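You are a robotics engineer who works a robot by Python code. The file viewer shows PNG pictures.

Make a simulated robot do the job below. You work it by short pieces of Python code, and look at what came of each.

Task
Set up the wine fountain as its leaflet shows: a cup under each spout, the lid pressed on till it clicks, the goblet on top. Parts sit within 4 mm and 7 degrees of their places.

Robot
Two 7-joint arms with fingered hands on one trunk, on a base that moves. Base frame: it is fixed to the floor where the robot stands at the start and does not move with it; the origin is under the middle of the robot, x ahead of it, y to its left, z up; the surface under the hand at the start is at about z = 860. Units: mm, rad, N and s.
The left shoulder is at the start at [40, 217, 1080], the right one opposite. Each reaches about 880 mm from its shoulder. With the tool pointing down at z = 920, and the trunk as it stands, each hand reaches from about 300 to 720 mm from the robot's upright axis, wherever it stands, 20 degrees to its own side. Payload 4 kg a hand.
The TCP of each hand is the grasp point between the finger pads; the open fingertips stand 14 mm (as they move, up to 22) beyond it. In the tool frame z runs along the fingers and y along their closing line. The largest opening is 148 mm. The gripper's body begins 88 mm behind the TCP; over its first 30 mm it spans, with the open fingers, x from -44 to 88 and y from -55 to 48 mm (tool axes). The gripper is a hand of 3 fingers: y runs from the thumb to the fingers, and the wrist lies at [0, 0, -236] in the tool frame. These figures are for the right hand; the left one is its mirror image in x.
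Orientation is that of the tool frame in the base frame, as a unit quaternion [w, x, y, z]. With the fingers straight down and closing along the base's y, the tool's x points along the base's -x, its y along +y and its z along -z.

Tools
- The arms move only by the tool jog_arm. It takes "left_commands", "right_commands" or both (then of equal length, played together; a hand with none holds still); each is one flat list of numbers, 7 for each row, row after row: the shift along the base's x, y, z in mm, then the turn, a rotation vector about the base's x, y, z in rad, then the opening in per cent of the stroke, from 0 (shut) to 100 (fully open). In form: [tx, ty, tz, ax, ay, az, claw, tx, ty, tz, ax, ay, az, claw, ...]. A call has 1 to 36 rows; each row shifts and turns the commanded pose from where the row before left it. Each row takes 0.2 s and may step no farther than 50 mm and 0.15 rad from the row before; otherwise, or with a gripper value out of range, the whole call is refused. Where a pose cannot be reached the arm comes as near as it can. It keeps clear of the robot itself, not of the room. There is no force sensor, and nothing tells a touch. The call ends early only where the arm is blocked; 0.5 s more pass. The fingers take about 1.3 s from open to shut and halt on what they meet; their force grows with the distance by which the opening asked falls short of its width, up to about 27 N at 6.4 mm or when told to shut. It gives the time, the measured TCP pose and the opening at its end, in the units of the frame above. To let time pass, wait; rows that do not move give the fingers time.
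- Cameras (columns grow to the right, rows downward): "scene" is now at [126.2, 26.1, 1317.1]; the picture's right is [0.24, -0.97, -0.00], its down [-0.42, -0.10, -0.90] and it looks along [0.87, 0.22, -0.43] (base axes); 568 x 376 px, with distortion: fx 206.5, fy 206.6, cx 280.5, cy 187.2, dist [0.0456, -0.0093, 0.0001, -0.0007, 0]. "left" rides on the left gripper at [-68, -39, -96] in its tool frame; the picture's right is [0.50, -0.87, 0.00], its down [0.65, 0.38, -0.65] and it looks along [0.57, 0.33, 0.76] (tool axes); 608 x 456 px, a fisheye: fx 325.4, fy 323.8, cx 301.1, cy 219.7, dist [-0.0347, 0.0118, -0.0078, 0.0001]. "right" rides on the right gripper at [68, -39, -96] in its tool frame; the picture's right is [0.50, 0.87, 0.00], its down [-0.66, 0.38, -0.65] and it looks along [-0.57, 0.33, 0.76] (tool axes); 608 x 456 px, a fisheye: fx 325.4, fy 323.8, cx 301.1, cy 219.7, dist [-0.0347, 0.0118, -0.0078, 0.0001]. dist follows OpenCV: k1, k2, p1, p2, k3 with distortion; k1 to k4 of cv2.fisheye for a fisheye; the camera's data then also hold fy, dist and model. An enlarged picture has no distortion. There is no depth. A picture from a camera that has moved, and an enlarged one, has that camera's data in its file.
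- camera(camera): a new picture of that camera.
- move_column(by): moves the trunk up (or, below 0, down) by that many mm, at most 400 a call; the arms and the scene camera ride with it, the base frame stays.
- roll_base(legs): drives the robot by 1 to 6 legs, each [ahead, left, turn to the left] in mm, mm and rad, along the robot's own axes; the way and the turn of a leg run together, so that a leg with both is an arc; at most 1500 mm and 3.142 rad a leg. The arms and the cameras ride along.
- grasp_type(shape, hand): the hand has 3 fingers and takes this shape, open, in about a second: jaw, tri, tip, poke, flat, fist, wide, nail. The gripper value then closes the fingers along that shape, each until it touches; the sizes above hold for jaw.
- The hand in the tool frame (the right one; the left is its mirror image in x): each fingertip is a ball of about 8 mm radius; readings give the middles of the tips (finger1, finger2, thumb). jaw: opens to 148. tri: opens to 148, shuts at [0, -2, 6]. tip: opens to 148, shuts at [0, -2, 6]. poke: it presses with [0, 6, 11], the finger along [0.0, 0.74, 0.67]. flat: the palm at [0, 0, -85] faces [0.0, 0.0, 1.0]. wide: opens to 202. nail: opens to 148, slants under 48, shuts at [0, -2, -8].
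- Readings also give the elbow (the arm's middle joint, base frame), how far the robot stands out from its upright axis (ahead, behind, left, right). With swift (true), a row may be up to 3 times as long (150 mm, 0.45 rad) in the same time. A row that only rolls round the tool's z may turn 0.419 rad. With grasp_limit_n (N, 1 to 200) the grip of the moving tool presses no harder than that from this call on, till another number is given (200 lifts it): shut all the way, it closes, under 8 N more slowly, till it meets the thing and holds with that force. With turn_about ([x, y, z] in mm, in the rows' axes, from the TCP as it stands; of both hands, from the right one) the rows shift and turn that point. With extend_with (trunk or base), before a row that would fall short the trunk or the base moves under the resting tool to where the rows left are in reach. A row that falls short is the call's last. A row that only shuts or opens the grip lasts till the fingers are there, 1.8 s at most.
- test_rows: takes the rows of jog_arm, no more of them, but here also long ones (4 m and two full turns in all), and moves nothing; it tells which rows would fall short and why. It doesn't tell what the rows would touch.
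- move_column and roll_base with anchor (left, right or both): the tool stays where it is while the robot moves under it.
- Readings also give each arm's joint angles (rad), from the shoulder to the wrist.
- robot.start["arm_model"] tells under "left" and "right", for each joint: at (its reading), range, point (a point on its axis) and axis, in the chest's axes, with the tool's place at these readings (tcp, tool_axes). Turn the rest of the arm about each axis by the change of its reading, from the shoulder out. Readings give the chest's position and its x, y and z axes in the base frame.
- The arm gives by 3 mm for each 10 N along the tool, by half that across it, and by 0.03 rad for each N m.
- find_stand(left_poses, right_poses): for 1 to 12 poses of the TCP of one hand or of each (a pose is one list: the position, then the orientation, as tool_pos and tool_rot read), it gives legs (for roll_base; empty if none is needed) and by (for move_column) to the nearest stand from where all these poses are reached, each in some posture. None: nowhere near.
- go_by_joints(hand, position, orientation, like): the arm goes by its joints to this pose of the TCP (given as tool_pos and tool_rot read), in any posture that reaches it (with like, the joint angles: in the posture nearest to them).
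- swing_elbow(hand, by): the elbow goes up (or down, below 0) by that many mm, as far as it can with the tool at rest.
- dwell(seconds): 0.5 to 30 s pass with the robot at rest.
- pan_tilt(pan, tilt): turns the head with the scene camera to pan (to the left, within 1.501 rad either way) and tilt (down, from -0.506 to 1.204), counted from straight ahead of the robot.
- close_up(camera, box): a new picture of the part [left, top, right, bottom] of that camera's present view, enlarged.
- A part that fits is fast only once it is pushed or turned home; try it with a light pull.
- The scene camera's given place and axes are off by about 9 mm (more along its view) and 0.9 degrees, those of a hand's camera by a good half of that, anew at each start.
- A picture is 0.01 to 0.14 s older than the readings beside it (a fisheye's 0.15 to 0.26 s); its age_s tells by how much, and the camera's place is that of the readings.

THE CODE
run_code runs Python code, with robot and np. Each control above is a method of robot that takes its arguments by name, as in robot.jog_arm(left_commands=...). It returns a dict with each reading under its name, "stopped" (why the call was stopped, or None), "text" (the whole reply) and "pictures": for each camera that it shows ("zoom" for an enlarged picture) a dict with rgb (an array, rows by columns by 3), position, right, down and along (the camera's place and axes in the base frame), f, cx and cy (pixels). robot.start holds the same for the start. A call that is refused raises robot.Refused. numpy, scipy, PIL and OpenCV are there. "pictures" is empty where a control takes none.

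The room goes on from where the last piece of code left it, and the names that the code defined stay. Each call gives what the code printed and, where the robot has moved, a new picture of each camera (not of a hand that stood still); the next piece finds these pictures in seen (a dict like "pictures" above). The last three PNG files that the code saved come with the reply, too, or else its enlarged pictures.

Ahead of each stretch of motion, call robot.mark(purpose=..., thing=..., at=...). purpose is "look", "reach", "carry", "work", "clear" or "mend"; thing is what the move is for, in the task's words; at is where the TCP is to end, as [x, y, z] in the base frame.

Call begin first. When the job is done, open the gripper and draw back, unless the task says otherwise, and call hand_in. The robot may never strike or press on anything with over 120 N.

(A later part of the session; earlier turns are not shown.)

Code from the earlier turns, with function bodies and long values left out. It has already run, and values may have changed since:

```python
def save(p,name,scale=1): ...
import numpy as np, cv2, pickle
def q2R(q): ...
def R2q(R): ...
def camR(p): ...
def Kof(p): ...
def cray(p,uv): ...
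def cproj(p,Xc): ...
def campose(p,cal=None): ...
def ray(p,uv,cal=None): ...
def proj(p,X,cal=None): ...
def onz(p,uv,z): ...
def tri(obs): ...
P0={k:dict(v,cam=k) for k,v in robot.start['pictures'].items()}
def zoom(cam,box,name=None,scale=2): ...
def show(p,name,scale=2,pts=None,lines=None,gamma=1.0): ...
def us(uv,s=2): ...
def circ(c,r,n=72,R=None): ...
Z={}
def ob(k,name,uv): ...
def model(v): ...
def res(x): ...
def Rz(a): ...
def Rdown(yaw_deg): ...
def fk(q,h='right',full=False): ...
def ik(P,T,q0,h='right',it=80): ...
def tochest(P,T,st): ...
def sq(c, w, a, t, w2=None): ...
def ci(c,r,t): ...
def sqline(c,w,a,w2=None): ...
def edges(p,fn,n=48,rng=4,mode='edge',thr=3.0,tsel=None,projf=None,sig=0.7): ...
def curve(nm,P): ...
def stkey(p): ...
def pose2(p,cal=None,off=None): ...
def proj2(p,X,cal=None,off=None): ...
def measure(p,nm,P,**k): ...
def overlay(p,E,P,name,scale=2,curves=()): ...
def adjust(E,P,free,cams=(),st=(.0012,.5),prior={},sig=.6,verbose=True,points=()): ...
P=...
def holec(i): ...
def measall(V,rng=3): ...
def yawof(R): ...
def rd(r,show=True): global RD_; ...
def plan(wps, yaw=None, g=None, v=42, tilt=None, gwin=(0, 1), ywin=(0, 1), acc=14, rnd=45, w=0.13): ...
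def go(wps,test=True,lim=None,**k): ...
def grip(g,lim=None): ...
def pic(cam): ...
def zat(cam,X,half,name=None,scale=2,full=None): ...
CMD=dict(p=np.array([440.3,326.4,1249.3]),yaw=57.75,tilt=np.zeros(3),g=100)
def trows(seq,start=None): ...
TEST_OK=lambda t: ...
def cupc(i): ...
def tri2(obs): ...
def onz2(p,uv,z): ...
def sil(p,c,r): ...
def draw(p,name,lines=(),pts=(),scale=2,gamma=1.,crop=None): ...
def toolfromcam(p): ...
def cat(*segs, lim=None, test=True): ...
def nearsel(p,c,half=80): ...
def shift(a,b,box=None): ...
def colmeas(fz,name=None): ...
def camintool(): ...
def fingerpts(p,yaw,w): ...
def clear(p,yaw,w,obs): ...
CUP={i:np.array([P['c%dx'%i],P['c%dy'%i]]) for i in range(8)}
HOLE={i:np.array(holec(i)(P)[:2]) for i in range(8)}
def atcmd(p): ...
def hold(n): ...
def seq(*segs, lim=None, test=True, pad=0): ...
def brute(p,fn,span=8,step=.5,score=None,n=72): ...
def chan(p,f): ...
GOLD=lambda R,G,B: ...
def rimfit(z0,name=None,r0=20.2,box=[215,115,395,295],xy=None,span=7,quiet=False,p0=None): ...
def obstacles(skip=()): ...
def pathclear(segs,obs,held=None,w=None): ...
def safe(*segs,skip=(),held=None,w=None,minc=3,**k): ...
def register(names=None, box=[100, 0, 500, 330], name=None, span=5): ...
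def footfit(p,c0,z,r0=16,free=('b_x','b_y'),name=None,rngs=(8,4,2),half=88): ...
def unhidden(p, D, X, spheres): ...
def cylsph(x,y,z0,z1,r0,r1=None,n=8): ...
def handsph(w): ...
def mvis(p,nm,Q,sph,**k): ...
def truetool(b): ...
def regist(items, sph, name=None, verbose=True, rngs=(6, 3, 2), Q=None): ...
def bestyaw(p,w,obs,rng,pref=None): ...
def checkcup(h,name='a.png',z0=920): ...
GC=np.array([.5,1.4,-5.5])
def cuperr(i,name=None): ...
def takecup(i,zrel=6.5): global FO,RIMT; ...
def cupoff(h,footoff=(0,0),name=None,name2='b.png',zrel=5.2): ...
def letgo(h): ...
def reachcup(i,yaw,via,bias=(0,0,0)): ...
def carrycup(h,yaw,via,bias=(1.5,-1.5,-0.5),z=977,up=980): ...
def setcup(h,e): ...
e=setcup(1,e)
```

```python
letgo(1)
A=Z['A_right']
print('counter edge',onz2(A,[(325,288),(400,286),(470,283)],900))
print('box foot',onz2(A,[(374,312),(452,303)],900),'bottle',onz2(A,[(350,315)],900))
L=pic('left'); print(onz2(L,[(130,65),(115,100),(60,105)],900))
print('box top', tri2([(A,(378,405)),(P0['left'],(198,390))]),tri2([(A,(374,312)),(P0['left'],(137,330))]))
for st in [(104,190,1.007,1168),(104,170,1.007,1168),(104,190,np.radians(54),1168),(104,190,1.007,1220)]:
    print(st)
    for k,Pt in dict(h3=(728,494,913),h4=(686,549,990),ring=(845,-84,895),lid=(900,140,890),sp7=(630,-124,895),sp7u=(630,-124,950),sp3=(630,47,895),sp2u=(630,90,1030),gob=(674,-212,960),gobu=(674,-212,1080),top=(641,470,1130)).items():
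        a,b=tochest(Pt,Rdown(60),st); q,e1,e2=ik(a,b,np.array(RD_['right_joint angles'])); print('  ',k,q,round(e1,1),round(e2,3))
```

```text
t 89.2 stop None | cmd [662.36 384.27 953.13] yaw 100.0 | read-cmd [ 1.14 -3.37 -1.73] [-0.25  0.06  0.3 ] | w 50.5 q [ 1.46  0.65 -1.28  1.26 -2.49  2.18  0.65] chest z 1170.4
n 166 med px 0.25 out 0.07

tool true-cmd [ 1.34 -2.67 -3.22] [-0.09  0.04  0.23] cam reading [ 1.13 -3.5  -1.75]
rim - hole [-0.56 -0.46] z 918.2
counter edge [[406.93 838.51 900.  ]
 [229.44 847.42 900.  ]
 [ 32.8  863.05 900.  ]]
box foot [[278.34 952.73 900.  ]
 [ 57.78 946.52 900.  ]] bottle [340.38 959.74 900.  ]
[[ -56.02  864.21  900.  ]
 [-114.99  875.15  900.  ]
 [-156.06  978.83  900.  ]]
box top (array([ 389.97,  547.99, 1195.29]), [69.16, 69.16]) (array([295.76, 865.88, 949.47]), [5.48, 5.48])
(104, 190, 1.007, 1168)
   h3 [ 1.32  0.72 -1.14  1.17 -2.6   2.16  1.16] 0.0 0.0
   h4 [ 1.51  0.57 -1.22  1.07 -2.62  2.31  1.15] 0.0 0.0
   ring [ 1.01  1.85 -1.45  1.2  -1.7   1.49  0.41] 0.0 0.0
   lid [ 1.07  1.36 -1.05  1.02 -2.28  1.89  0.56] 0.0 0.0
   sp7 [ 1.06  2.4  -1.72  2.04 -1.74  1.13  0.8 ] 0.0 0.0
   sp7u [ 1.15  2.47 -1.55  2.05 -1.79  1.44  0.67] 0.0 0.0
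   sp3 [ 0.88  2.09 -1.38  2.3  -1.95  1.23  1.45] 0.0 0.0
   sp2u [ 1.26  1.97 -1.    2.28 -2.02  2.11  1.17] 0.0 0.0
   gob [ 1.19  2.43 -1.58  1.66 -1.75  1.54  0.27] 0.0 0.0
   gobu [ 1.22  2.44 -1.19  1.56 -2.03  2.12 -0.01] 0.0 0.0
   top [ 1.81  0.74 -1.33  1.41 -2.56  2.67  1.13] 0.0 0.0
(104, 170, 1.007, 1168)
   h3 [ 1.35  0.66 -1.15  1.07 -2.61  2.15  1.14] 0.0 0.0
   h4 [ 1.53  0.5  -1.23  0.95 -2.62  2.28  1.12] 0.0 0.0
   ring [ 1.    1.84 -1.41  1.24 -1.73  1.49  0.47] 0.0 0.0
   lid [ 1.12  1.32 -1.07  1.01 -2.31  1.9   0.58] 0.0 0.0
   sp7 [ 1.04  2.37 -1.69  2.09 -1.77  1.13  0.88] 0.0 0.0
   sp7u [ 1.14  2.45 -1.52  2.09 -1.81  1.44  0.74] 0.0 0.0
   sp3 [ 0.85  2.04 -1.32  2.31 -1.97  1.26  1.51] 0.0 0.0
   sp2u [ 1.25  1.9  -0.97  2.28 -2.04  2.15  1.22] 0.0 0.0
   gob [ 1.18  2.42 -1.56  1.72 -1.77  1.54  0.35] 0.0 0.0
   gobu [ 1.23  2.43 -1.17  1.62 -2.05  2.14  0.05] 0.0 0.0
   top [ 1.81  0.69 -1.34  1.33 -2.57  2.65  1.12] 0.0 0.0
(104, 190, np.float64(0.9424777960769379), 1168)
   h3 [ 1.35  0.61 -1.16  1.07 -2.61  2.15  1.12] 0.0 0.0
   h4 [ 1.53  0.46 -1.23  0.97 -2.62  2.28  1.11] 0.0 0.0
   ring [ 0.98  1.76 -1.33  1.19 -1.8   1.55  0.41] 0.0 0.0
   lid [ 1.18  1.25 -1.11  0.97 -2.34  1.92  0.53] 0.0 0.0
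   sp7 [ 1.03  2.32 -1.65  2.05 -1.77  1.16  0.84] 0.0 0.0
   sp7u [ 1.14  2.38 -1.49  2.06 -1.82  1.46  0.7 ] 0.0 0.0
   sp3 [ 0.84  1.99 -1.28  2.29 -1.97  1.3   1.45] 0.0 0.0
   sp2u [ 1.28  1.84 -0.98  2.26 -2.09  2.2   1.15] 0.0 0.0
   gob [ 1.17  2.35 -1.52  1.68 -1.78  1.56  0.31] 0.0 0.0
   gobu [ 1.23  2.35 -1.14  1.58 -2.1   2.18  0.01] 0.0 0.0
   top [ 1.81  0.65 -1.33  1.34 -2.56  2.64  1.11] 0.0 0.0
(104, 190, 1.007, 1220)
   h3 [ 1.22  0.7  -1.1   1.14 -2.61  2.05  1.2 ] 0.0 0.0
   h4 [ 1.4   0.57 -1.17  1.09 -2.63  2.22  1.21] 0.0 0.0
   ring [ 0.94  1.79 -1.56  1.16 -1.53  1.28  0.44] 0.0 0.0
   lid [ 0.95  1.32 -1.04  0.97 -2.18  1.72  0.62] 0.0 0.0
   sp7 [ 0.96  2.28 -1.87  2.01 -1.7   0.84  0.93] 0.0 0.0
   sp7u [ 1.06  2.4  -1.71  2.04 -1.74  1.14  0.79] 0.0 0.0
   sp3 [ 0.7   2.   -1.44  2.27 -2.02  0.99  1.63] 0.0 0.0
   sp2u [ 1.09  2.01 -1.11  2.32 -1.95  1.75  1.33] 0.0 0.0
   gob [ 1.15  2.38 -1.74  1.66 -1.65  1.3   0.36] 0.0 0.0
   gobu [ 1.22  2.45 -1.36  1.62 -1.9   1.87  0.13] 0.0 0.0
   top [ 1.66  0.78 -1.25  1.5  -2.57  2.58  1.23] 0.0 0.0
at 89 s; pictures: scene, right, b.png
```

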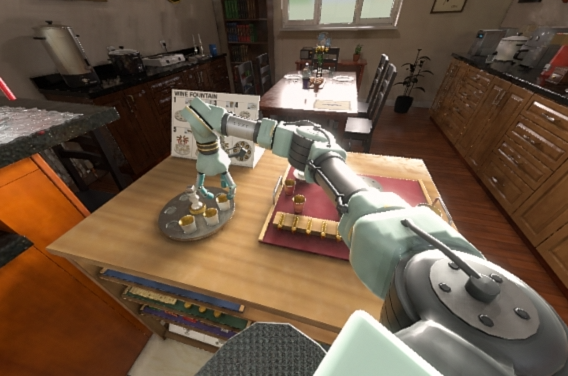

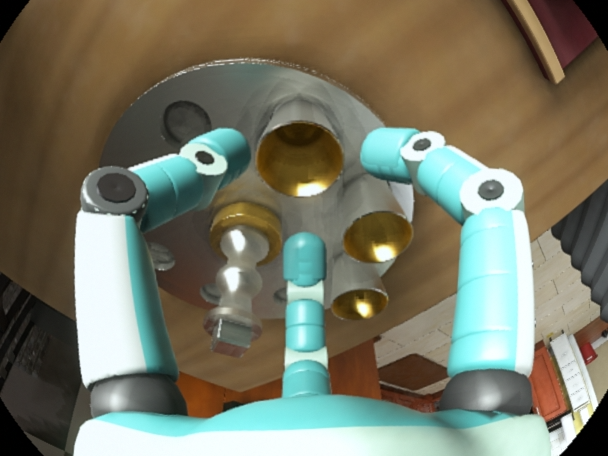

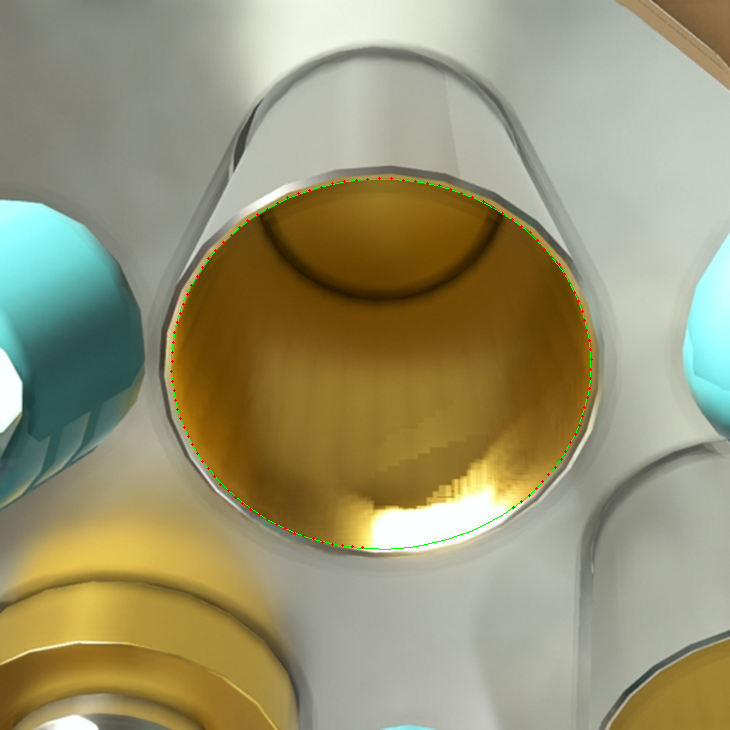

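```python
GC=np.array([.4,.8,-5.8])
print(bestyaw([*HOLE[2],914],50,obstacles(),range(10,170,5)))
e=reachcup(4,140,[(*CMD['p'][:2],975),(690,150,980)],bias=(0.5,-3.2,-.5))
```

```text
[(10, 5), (15, 8), (20, 11), (25, 15), (30, 11), (35, 7), (40, 4), (45, 0), (50, -1), (55, -3), (60, -5), (65, -6), (70, -6), (75, -5), (80, -4), (85, -2), (90, 0), (95, 3), (100, 7), (105, 9), (110, 6), (115, 4), (120, 3), (125, 4), (130, 5), (135, 8), (140, 11), (145, 15), (150, 11), (155, 7), (160, 4), (165, 0)]
clear fingers 11.6 [727.85 -99.96 942.  ] | held 99.0 None
t 93.8 stop None | cmd [727.85 -99.96 942.  ] yaw 140.0 | read-cmd [ 0.65 -2.14  0.1 ] [-0.11  0.04  0.23] | w 54.1 q [ 1.44  1.93 -1.47  1.91 -2.13  1.86 -0.47] chest z 1169.8
aim [ 727.6  -100.3   912.42]
clear fingers 22.1 [ 727.6  -100.3   912.42] | held 99.0 None
t 95.2 stop None | cmd [ 727.6  -100.3   912.42] yaw 140.0 | read-cmd [ 0.5  -2.2   0.78] [-0.11  0.04  0.23] | w 54.1 q [ 1.44  1.92 -1.56  1.91 -2.1   1.74 -0.41] chest z 1169.8
left [ 0.32 -1.39 -1.17]
at 95 s; pictures: scene, right, a.png
```

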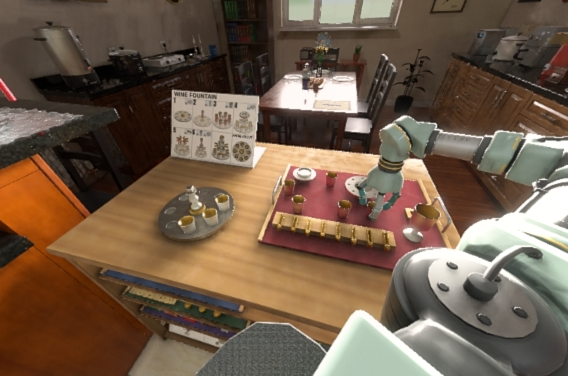

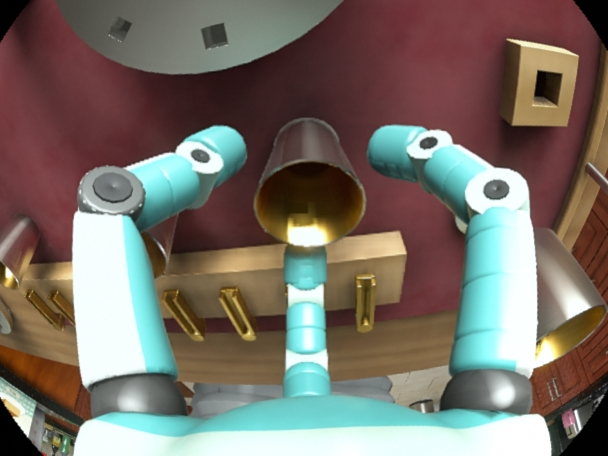

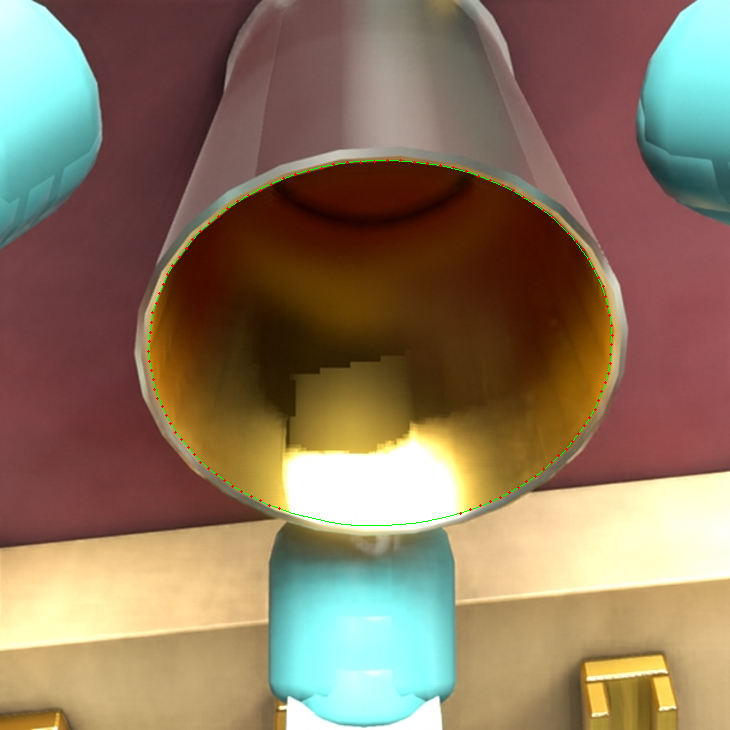

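```python
Z['rh']=atcmd(zoom('right',[165,0,265,100])); show(Z['rh'],'a.png',1.3)
Z['sb']=atcmd(zoom('right',[315,250,415,350])); show(Z['sb'],'b.png',1.3)
takecup(4,5)
robot.mark(purpose='carry',thing='cup into the base plate',at=[*map(float,HOLE[2]),913])
r=safe(([(*CMD['p'][:2],990),(715,-30,990)],dict(rnd=35,acc=11)),held=(18,45),w=38)
b0=np.array(r['robot x, y, heading']); pre=np.array(r['right_tool_pos'])
r=robot.roll_base(legs=[[124.7,74.1,0]]); b1=np.array(r['robot x, y, heading']); print(b0,b1,r['stopped'])
dth=b1[2]-b0[2]; CMD['p']=Rz(dth)@(CMD['p']-[*b0[:2],0])+[*b1[:2],0]; CMD['yaw']+=np.degrees(dth); CMD['R']=Rdown(CMD['yaw']); rd(r)
```

```text
t 96.7 stop None | cmd [ 727.6  -100.3   912.42] yaw 140.0 | read-cmd [ 1.9  -1.7   0.78] [-0.11  0.04  0.23] | w 35.6 q [ 1.44  1.92 -1.57  1.91 -2.1   1.74 -0.41] chest z 1169.8
tips [[22.0, 11.7, 6.0], [-21.8, 12.2, 6.4], [-0.5, -24.5, 4.8]]
rim in tool [ 0.68  0.25 -6.52] foot-rim [-1.03  0.36]
clear fingers 26.1 [ 727.6  -100.3   913.96] | held 24.9 [722.52 -71.93 988.89]
t 98.6 stop None | cmd [715. -30. 990.] yaw 140.0 | read-cmd [ 1.5 -1.6 -1.2] [-0.22  0.08  0.23] | w 35.6 q [ 1.36  1.77 -1.22  1.97 -2.19  2.09 -0.37] chest z 1169.7
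[98.7  30.5   1.01] [105.7  172.8    1.01] None
t 100.9 stop None | cmd [722.18 114.15 990.  ] yaw 140.2 | read-cmd [-1.48  0.95 -0.9 ] [-0.11  0.04  0.1 ] | w 36.0 q [ 1.36  1.77 -1.22  1.96 -2.19  2.09 -0.38] chest z 1169.2
at 101 s; pictures: scene, right, left, a.png, b.png, c.png
```

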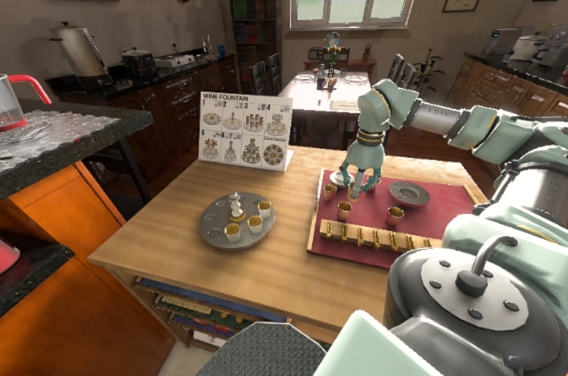

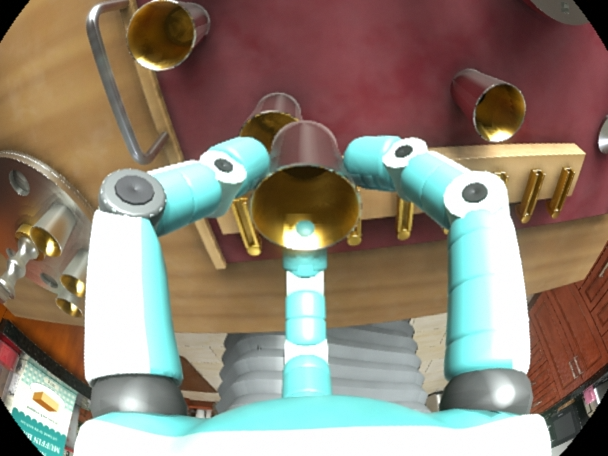

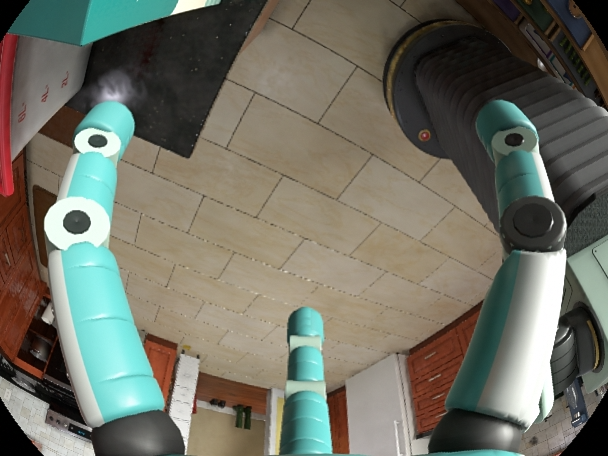

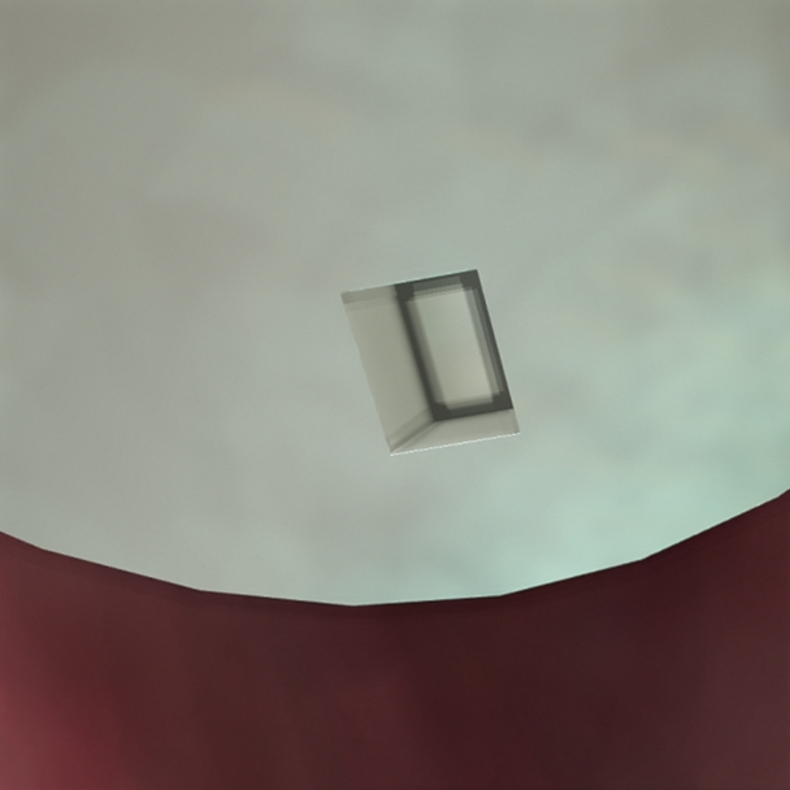

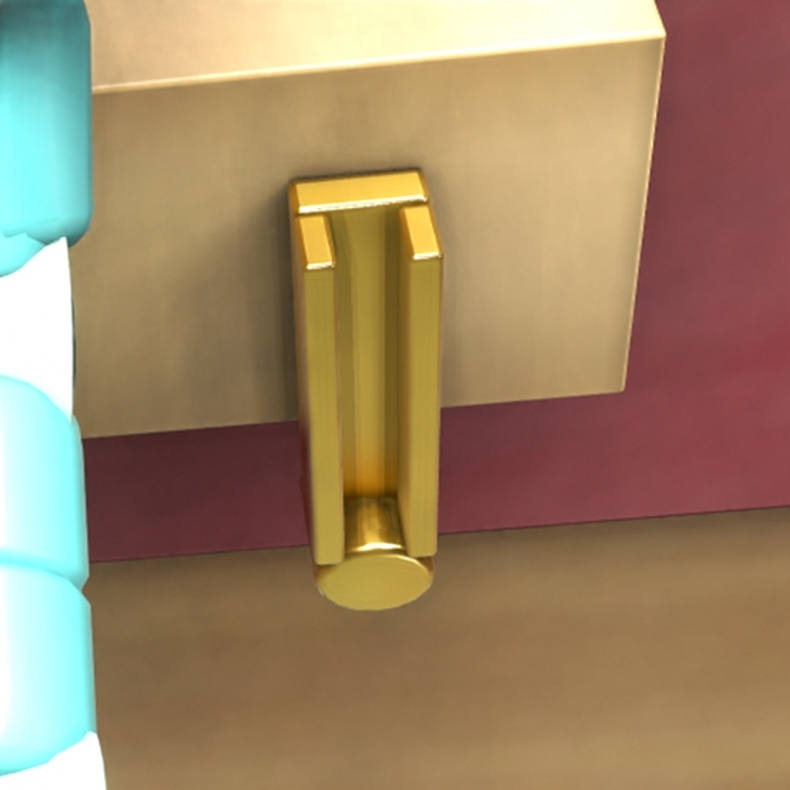

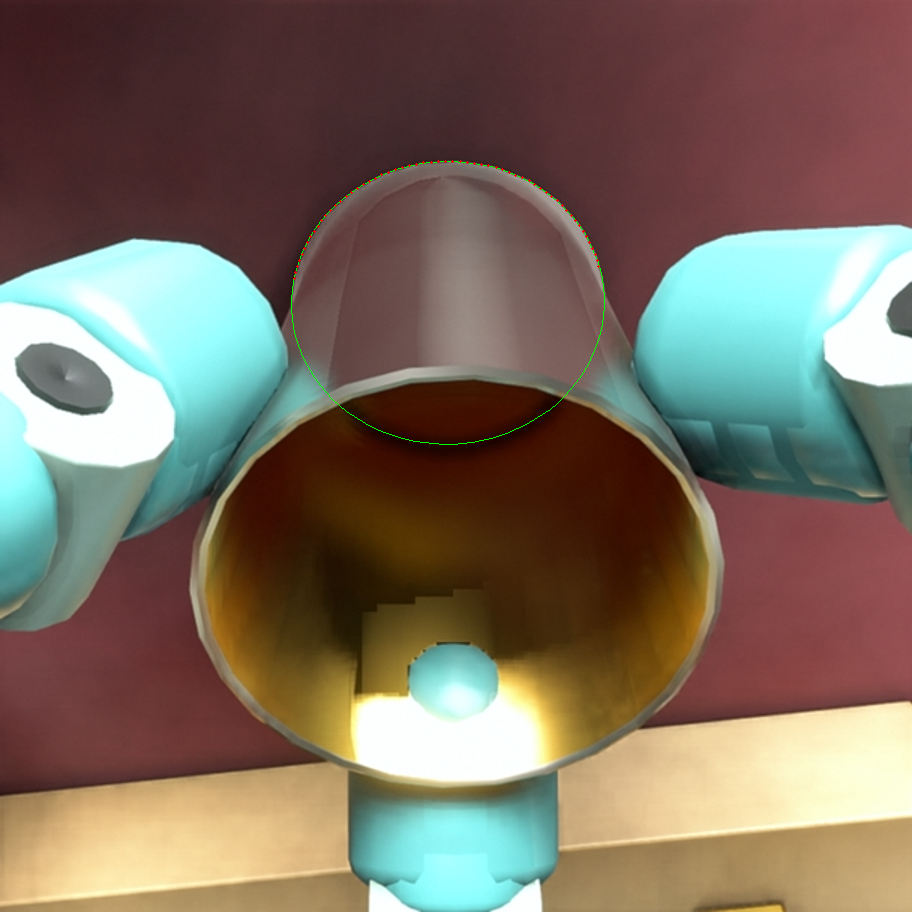

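```python
def carrycup(h,yaw,via,bias=(0,0,-0.5),z=977,up=980):
    robot.mark(purpose='carry',thing='cup into the base plate',at=[*map(float,HOLE[h]),913])
    t=np.r_[HOLE[h]-(Rz(np.radians(yaw))@[*FO,0])[:2],P['pl_z']+5.5+50]-Rdown(yaw)@RIMT-bias
    r=safe((([(*CMD['p'][:2],up)] if up else [])+list(via)+[(*t[:2],z),t],dict(yaw=yaw,rnd=35,ywin=(.15,.8),acc=11)),held=(18,45),w=38,pad=4)
    if r is None or r['stopped']: return
    return cupoff(h,FO,name=None,zrel=-RIMT[2])
e=carrycup(2,145,[(735,300,990)],z=985,up=None)
```

```text
clear fingers 18.7 [720.32 426.14 925.9 ] | held 17.0 [731.89 255.8  989.99]
t 104.8 stop None | cmd [720.32 426.14 925.9 ] yaw 145.0 | read-cmd [-2.52  2.46 -0.1 ] [ 0.    0.   -0.02] | w 36.0 q [ 1.32  0.92 -1.18  1.47 -2.5   2.16 -0.21] chest z 1170.4
n 142 med px 0.23 out 0.01

tool true-cmd [-2.85  2.52 -1.28] [0.05 0.01 0.05] cam reading [-2.61  1.5  -0.2 ]
rim in tool [ 0.44  0.4  -6.56] foot - hole: by rim [-3.12  2.53] direct [-2.4   2.08] n 56 foot z over plate 4.7
at 105 s; pictures: scene, right, b.png
```

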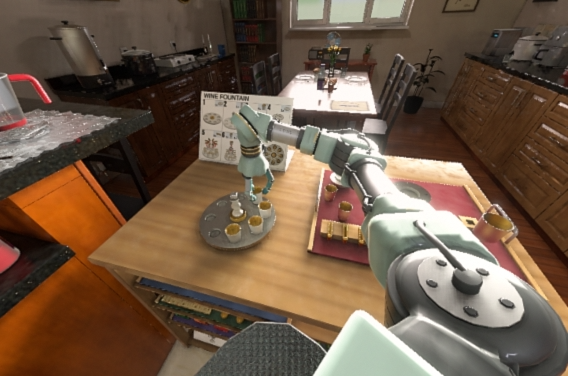

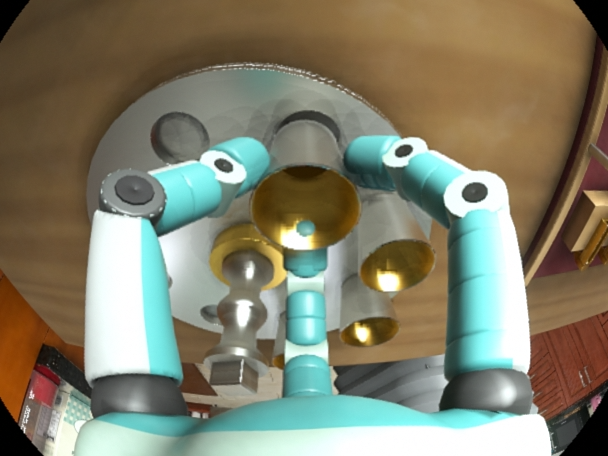

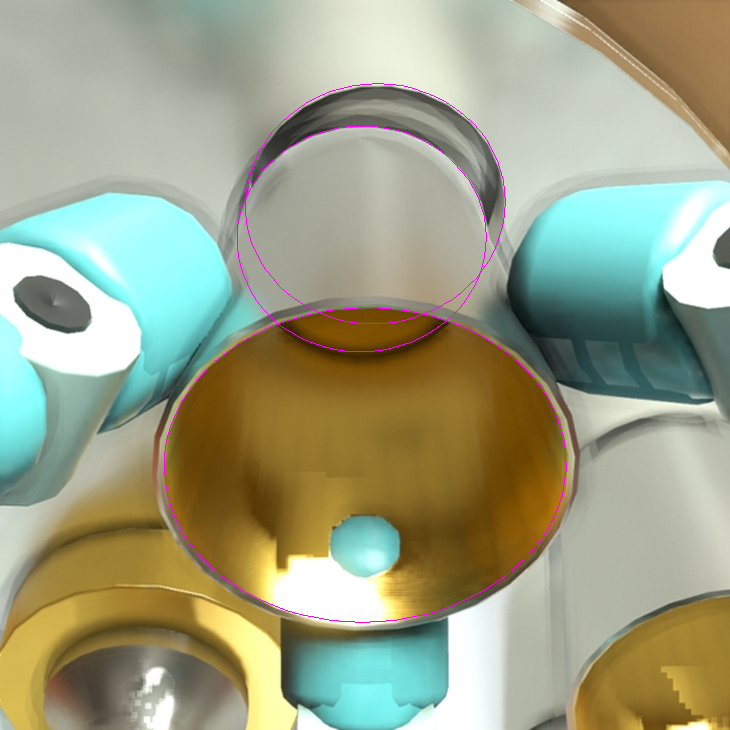

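```python
CMD['p']=CMD['p']+[-2.2,1.8,-0.5]
HIST=[]
_cupoff=cupoff
def setcup(h,e):
    for it in range(3):
        if np.hypot(e[0],e[1])<1.15: break
        r=seq(([CMD['p']+[-e[0],-e[1],-max(e[2]-2.0,0)]],dict(v=4,acc=3)),pad=2); e=cupoff(h,FO,zrel=-RIMT[2])
    if np.hypot(e[0],e[1])>=1.3: print('not centred'); return e
    r=seq(([CMD['p']+[-e[0]*.6,-e[1]*.6,-max(e[2]-1.5,.3)],CMD['p']+[-e[0]*.6,-e[1]*.6,-e[2]-7.4]],dict(v=4,acc=3,rnd=1)))
    return cupoff(h,FO,zrel=-RIMT[2],name2='a.png')
e=setcup(2,e)
```

```text
t 105.9 stop None | cmd [720.78 425.71 922.66] yaw 145.0 | read-cmd [-0.78 -2.01 -1.36] [ 0.    0.   -0.02] | w 36.0 q [ 1.31  0.93 -1.18  1.46 -2.5   2.15 -0.21] chest z 1170.4
n 125 med px 0.26 out 0.02

tool true-cmd [-1.33  0.07 -0.45] [-0.03 -0.04 -0.02] cam reading [-0.07 -0.64 -0.15]
rim in tool [ 0.43  0.41 -6.54] foot - hole: by rim [-1.17 -0.34] direct [-0.4  -0.86] n 56 foot z over plate 2.3
t 107.1 stop None | cmd [721.18 426.12 912.94] yaw 145.0 | read-cmd [-0.28 -0.92 -0.54] [0.   0.   0.09] | w 36.0 q [ 1.29  0.93 -1.17  1.46 -2.5   2.13 -0.2 ] chest z 1170.4
n 117 med px 0.25 out 0.01

tool true-cmd [-1.11  0.39  0.65] [-0.08 -0.06 -0.04] cam reading [-1.25  0.14 -0.57]
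rim in tool [ 0.56  0.37 -6.78] foot - hole: by rim [-0.43  0.34] direct [-2.85  0.16] n 39 foot z over plate -6.2
at 107 s; pictures: scene, right, b.png, a.png
```

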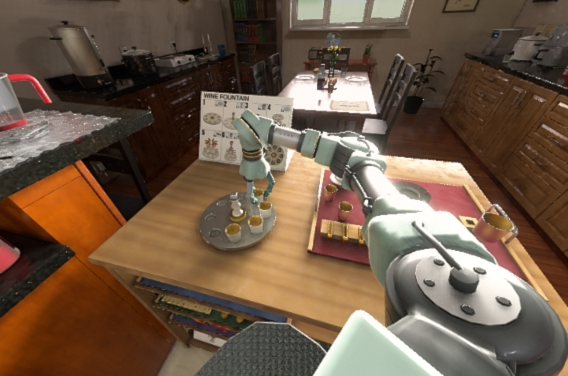

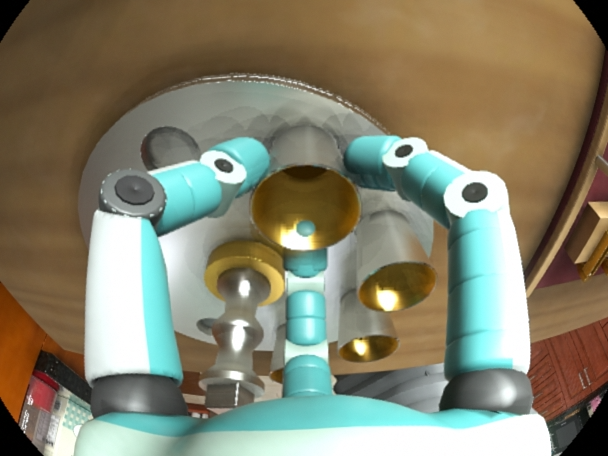

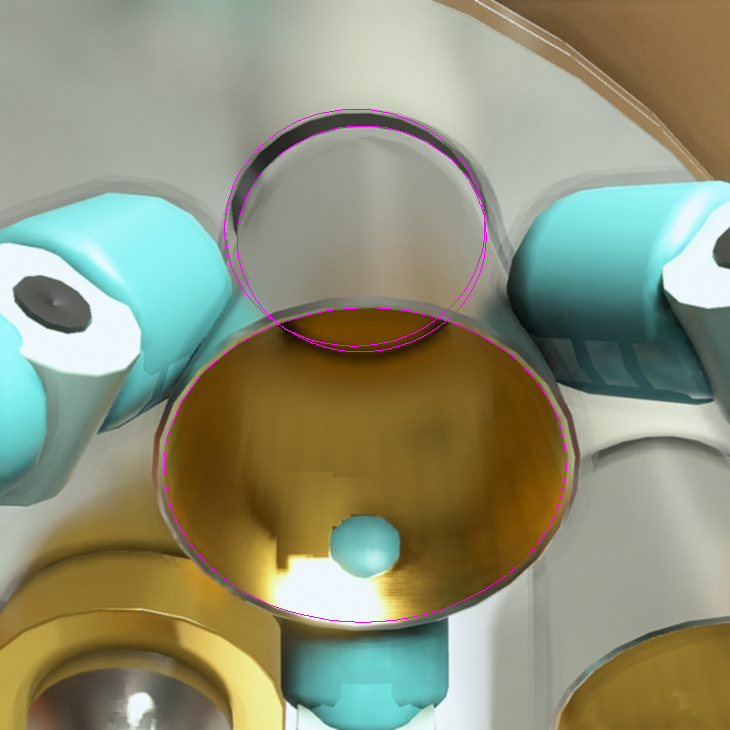

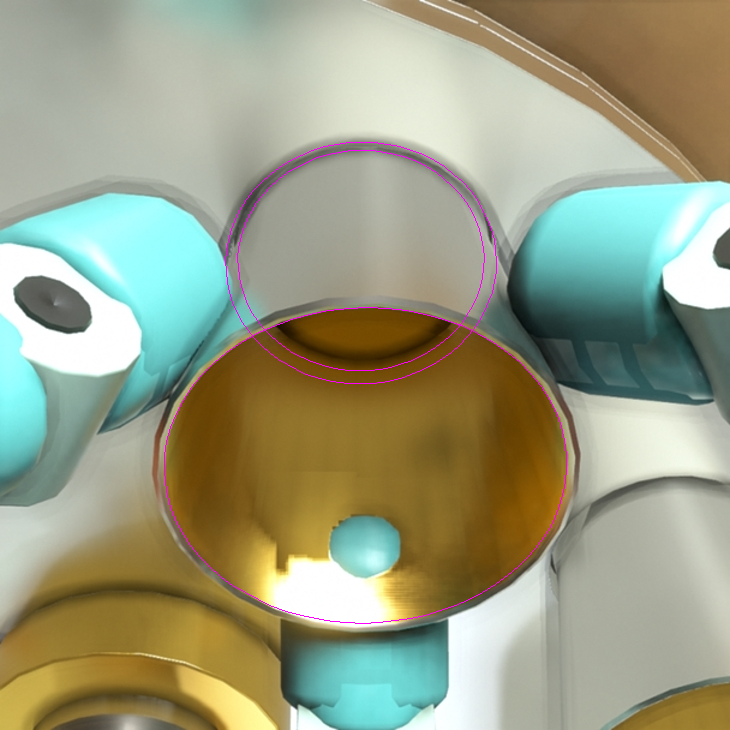

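```python
letgo(2)
print(bestyaw([*HOLE[3],914],50,obstacles(),range(40,100,5)))
e=reachcup(3,70,[(*CMD['p'][:2],975),(720,300,978)],bias=(0,-1.5,-.3))
if e is not None and np.hypot(*e[:2])<1.8:
    takecup(3,6); e=carrycup(3,70,[(745,350,985)],z=985,bias=(-.5,.8,-.5))
```

```text
t 109.4 stop None | cmd [721.18 426.12 952.94] yaw 145.0 | read-cmd [ 0.72 -1.52 -0.24] [ 0.    0.   -0.02] | w 49.9 q [ 1.4   0.93 -1.21  1.46 -2.49  2.21 -0.25] chest z 1170.4
n 174 med px 0.24 out 0.01

tool true-cmd [-0.62  0.05 -1.76] [-0.06 -0.08  0.01] cam reading [ 1.1  -1.35  0.02]
rim - hole [ 0.19 -0.2 ] z 918.4
[(40, 4), (45, 3), (50, 4), (55, 5), (60, 8), (65, 11), (70, 15), (75, 11), (80, 7), (85, 4), (90, 0), (95, -1)]
clear fingers 12.8 [717.63 -11.94 942.  ] | held 99.0 None
t 114.5 stop None | cmd [717.63 -11.94 942.  ] yaw 70.0 | read-cmd [ 0.77 -1.76  1.5 ] [ 0.07 -0.09  0.21] | w 54.9 q [ 1.24  2.09 -1.41  1.93 -1.97  1.68  0.69] chest z 1167.9
aim [716.45 -11.53 912.43]
clear fingers 31.4 [716.45 -11.53 912.43] | held 99.0 None
t 116.1 stop None | cmd [716.45 -11.53 912.43] yaw 70.0 | read-cmd [ 0.55 -2.57 -0.43] [ 0.07 -0.09  0.21] | w 54.9 q [ 1.3   2.07 -1.52  1.93 -2.    1.61  0.74] chest z 1168.1
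left [-0.23 -0.14 -0.9 ]
t 117.5 stop None | cmd [716.45 -11.53 912.43] yaw 70.0 | read-cmd [ 0.55 -2.47 -0.63] [ 0.07 -0.09  0.21] | w 35.3 q [ 1.3   2.07 -1.52  1.93 -2.    1.61  0.74] chest z 1168.1
tips [[21.7, 11.3, 6.6], [-21.3, 12.5, 6.2], [-0.5, -24.6, 5.2]]
rim in tool [ 1.01  0.13 -6.22] foot-rim [-0.39  0.88]
clear fingers 18.6 [729.47 493.44 926.2 ] | held 9.9 [732.97 197.64 982.89]
t 122.2 stop None | cmd [729.47 493.44 926.2 ] yaw 70.0 | read-cmd [ 0.53 -2.34 -0.2 ] [ 0.07 -0.09  0.21] | w 35.9 q [ 1.4   0.73 -1.25  1.16 -2.49  2.11  1.02] chest z 1172.9
n 146 med px 0.28 out 0.15

tool true-cmd [ 0.76 -1.5   1.06] [-0.03 -0.07 -0.25] cam reading [ 0.96 -2.17  0.15]
rim in tool [ 0.71  0.66 -6.1 ] foot - hole: by rim [ 0.86 -1.83] direct [ 1.16 -2.29] n 56 foot z over plate 7.0
at 122 s; pictures: scene, right, a.png, c.png, b.png
```

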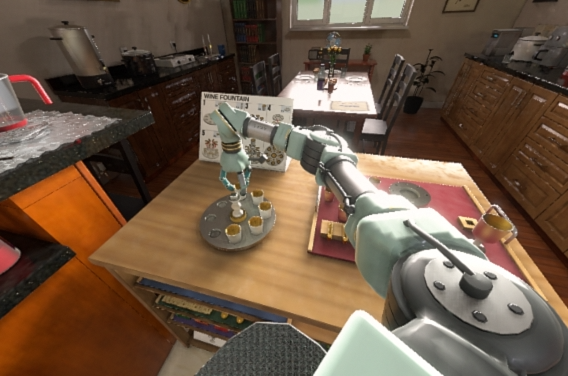

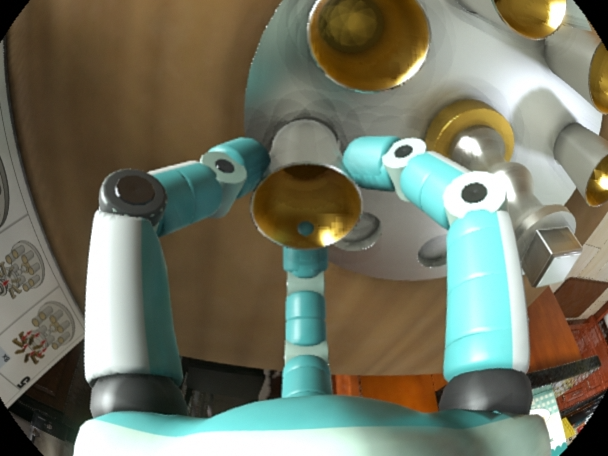

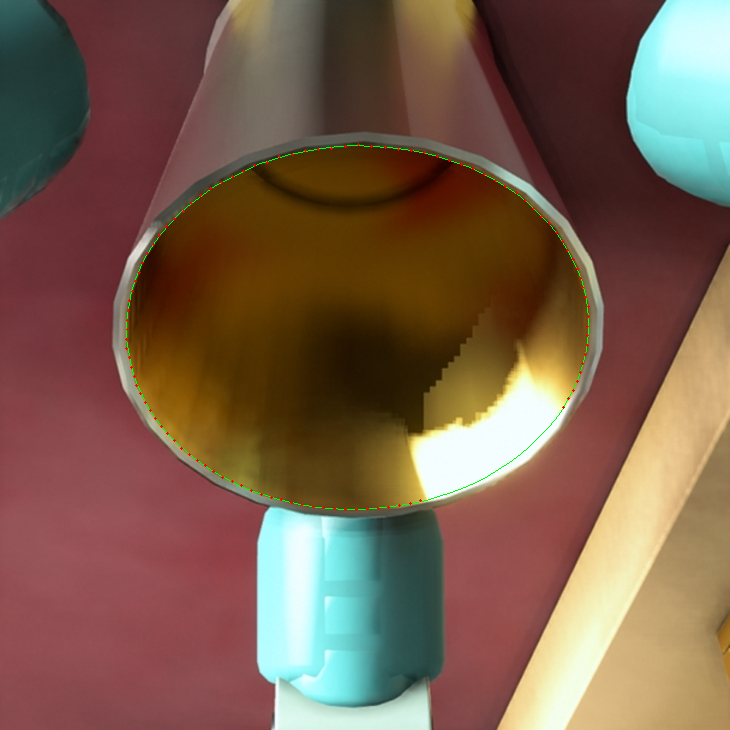

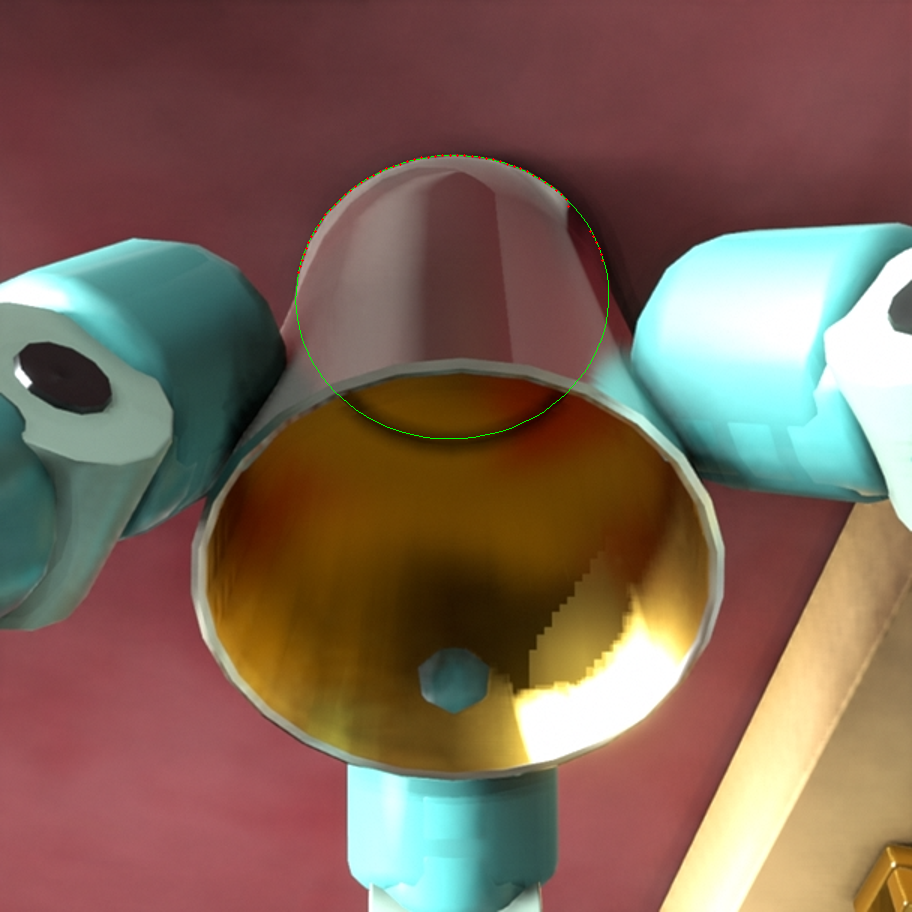

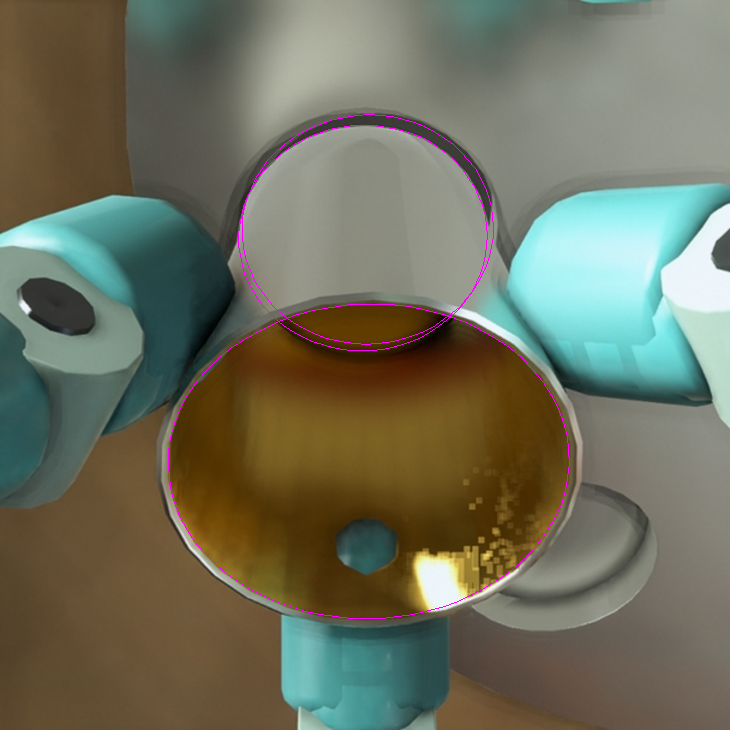

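```python
e=setcup(3,e)
```

```text
t 123.3 stop None | cmd [728.42 495.57 921.21] yaw 70.0 | read-cmd [ 0.98 -1.37  0.49] [ 0.07 -0.09  0.21] | w 35.9 q [ 1.39  0.73 -1.25  1.15 -2.5   2.1   1.03] chest z 1172.9
n 156 med px 0.25 out 0.04

tool true-cmd [ 1.66 -0.37  1.14] [-0.06 -0.04 -0.04] cam reading [ 1.61 -0.34  1.04]
rim in tool [ 0.7   0.67 -6.08] foot - hole: by rim [0.7  1.45] direct [0.98 0.95] n 56 foot z over plate 2.1
t 124.0 stop None | cmd [727.54 494.44 921.14] yaw 70.0 | read-cmd [ 0.26 -2.04  0.26] [ 0.07 -0.09  0.21] | w 35.9 q [ 1.39  0.73 -1.24  1.16 -2.5   2.1   1.03] chest z 1172.9
n 148 med px 0.32 out 0.09

tool true-cmd [ 1.76 -0.54  0.63] [-0.01 -0.03 -0.24] cam reading [ 2.6   0.19 -0.14]
rim in tool [ 0.73  0.65 -6.12] foot - hole: by rim [-0.07  0.12] direct [ 0.2  -0.31] n 56 foot z over plate 1.5
t 125.2 stop None | cmd [727.48 494.54 912.22] yaw 70.0 | read-cmd [ 1.12 -1.24 -0.12] [ 0.07 -0.09  0.21] | w 35.9 q [ 1.37  0.73 -1.24  1.16 -2.49  2.08  1.04] chest z 1172.9
n 129 med px 0.23 out 0.03

tool true-cmd [ 1.45 -0.32  1.38] [-0.02  0.04 -0.06] cam reading [ 2.12 -0.9   0.7 ]
rim in tool [ 0.53  0.89 -6.03] foot - hole: by rim [-0.6  0.7] direct [-1.46  1.83] n 32 foot z over plate -6.7
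at 125 s; pictures: scene, right, b.png, a.png
```

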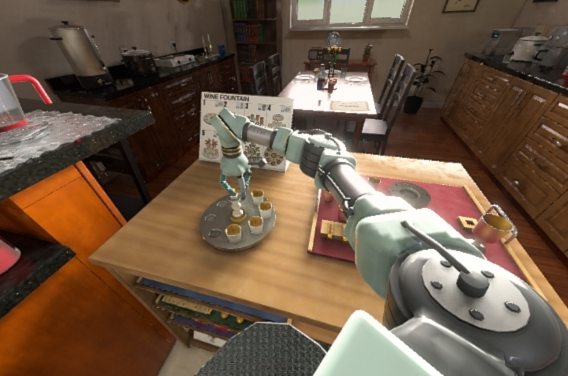

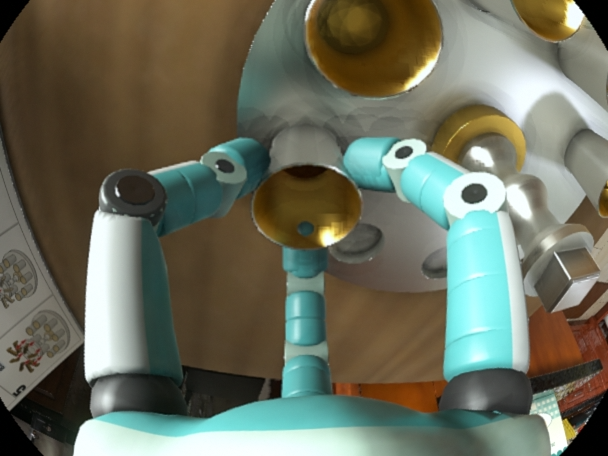

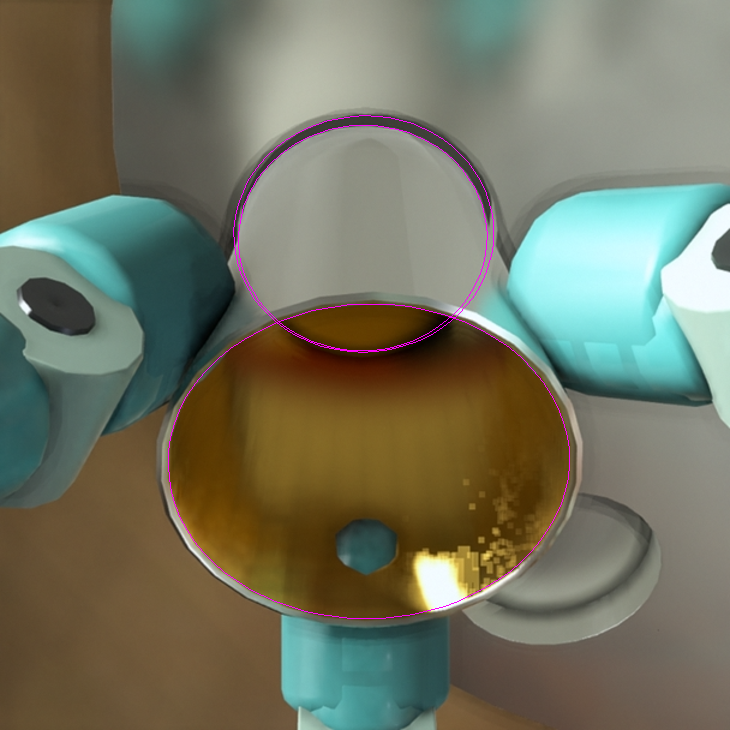

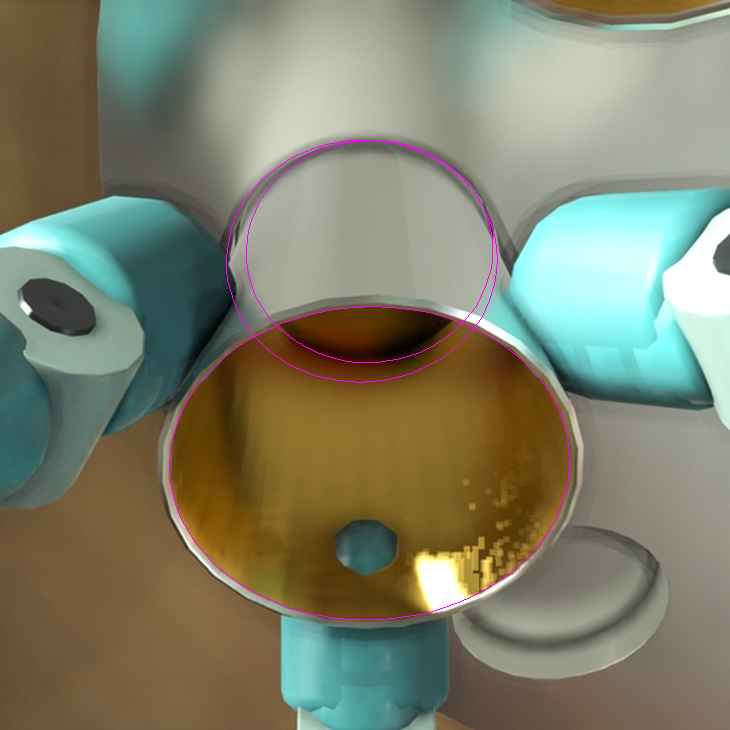

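```python
letgo(3)
print(bestyaw([*HOLE[4],914],50,obstacles(),range(100,130,5)))
e=reachcup(2,55,[(*CMD['p'][:2],975),(770,300,978)],bias=(0.7,-2,0))
if e is not None and np.hypot(*e[:2])<1.8:
    Z['lid1']=atcmd(zat('right',[900,140,890],70))
    takecup(2,6); e=carrycup(4,115,[(780,300,990),(750,510,988)],z=985,up=990,bias=(1.2,-1,.5))
```

```text
t 127.5 stop None | cmd [727.48 494.54 952.22] yaw 70.0 | read-cmd [ 0.52 -1.34 -0.52] [ 0.07 -0.09  0.21] | w 48.6 q [ 1.46  0.73 -1.28  1.16 -2.49  2.15  1.01] chest z 1172.9
n 200 med px 0.3 out 0.05

tool true-cmd [ 1.35 -0.54 -1.85] [-0.07 -0.03 -0.04] cam reading [ 2.59 -1.09  0.61]
rim - hole [-0.48  0.27] z 918.8
[(100, 5), (105, 8), (110, 11), (115, 15), (120, 11), (125, 7)]
clear fingers 13.3 [873.77  30.87 942.  ] | held 99.0 None
t 131.9 stop None | cmd [873.77  30.87 942.  ] yaw 55.0 | read-cmd [ 0.33 -1.47 -0.9 ] [ 0.04  0.41 -0.08] | w 54.2 q [ 1.29  1.64 -1.31  1.2  -2.15  1.91  0.56] chest z 1172.4
aim [873.64  30.99 913.51]
clear fingers 22.0 [873.64  30.99 913.51] | held 99.0 None
t 133.2 stop None | cmd [873.64  30.99 913.51] yaw 55.0 | read-cmd [-0.94 -1.49 -1.21] [ 0.04  0.41 -0.08] | w 54.2 q [ 1.25  1.64 -1.37  1.2  -2.06  1.78  0.62] chest z 1172.4
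left [-0.47  0.12 -2.8 ]
t 134.6 stop None | cmd [873.64  30.99 913.51] yaw 55.0 | read-cmd [-0.94 -1.69 -1.41] [ 0.04  0.41 -0.08] | w 33.3 q [ 1.25  1.64 -1.37  1.2  -2.05  1.77  0.62] chest z 1172.4
tips [[20.5, 12.4, 6.5], [-22.8, 12.8, 6.0], [-0.5, -24.4, 5.4]]
rim in tool [ 0.24  1.69 -5.06] foot-rim [-0.05  0.34]
clear fingers 19.9 [686.28 550.35 926.36] | held 15.5 [700.14 541.54 979.1 ]
t 140.0 stop None | cmd [686.28 550.35 926.36] yaw 115.0 | read-cmd [ 0.82 -1.75  0.04] [-0.12 -0.19 -0.19] | w 34.1 q [ 1.44  0.58 -1.3   1.08 -2.48  2.08  0.34] chest z 1171.2
n 150 med px 0.27 out 0.0

tool true-cmd [-0.13  0.77  0.34] [-0.01 -0.04 -0.28] cam reading [ 0.63 -0.93  0.49]
rim in tool [-0.08  1.06 -5.45] foot - hole: by rim [-0.91  2.33] direct [-1.24  2.16] n 56 foot z over plate 5.5
at 140 s; pictures: scene, right, a.png, c.png, b.png
```

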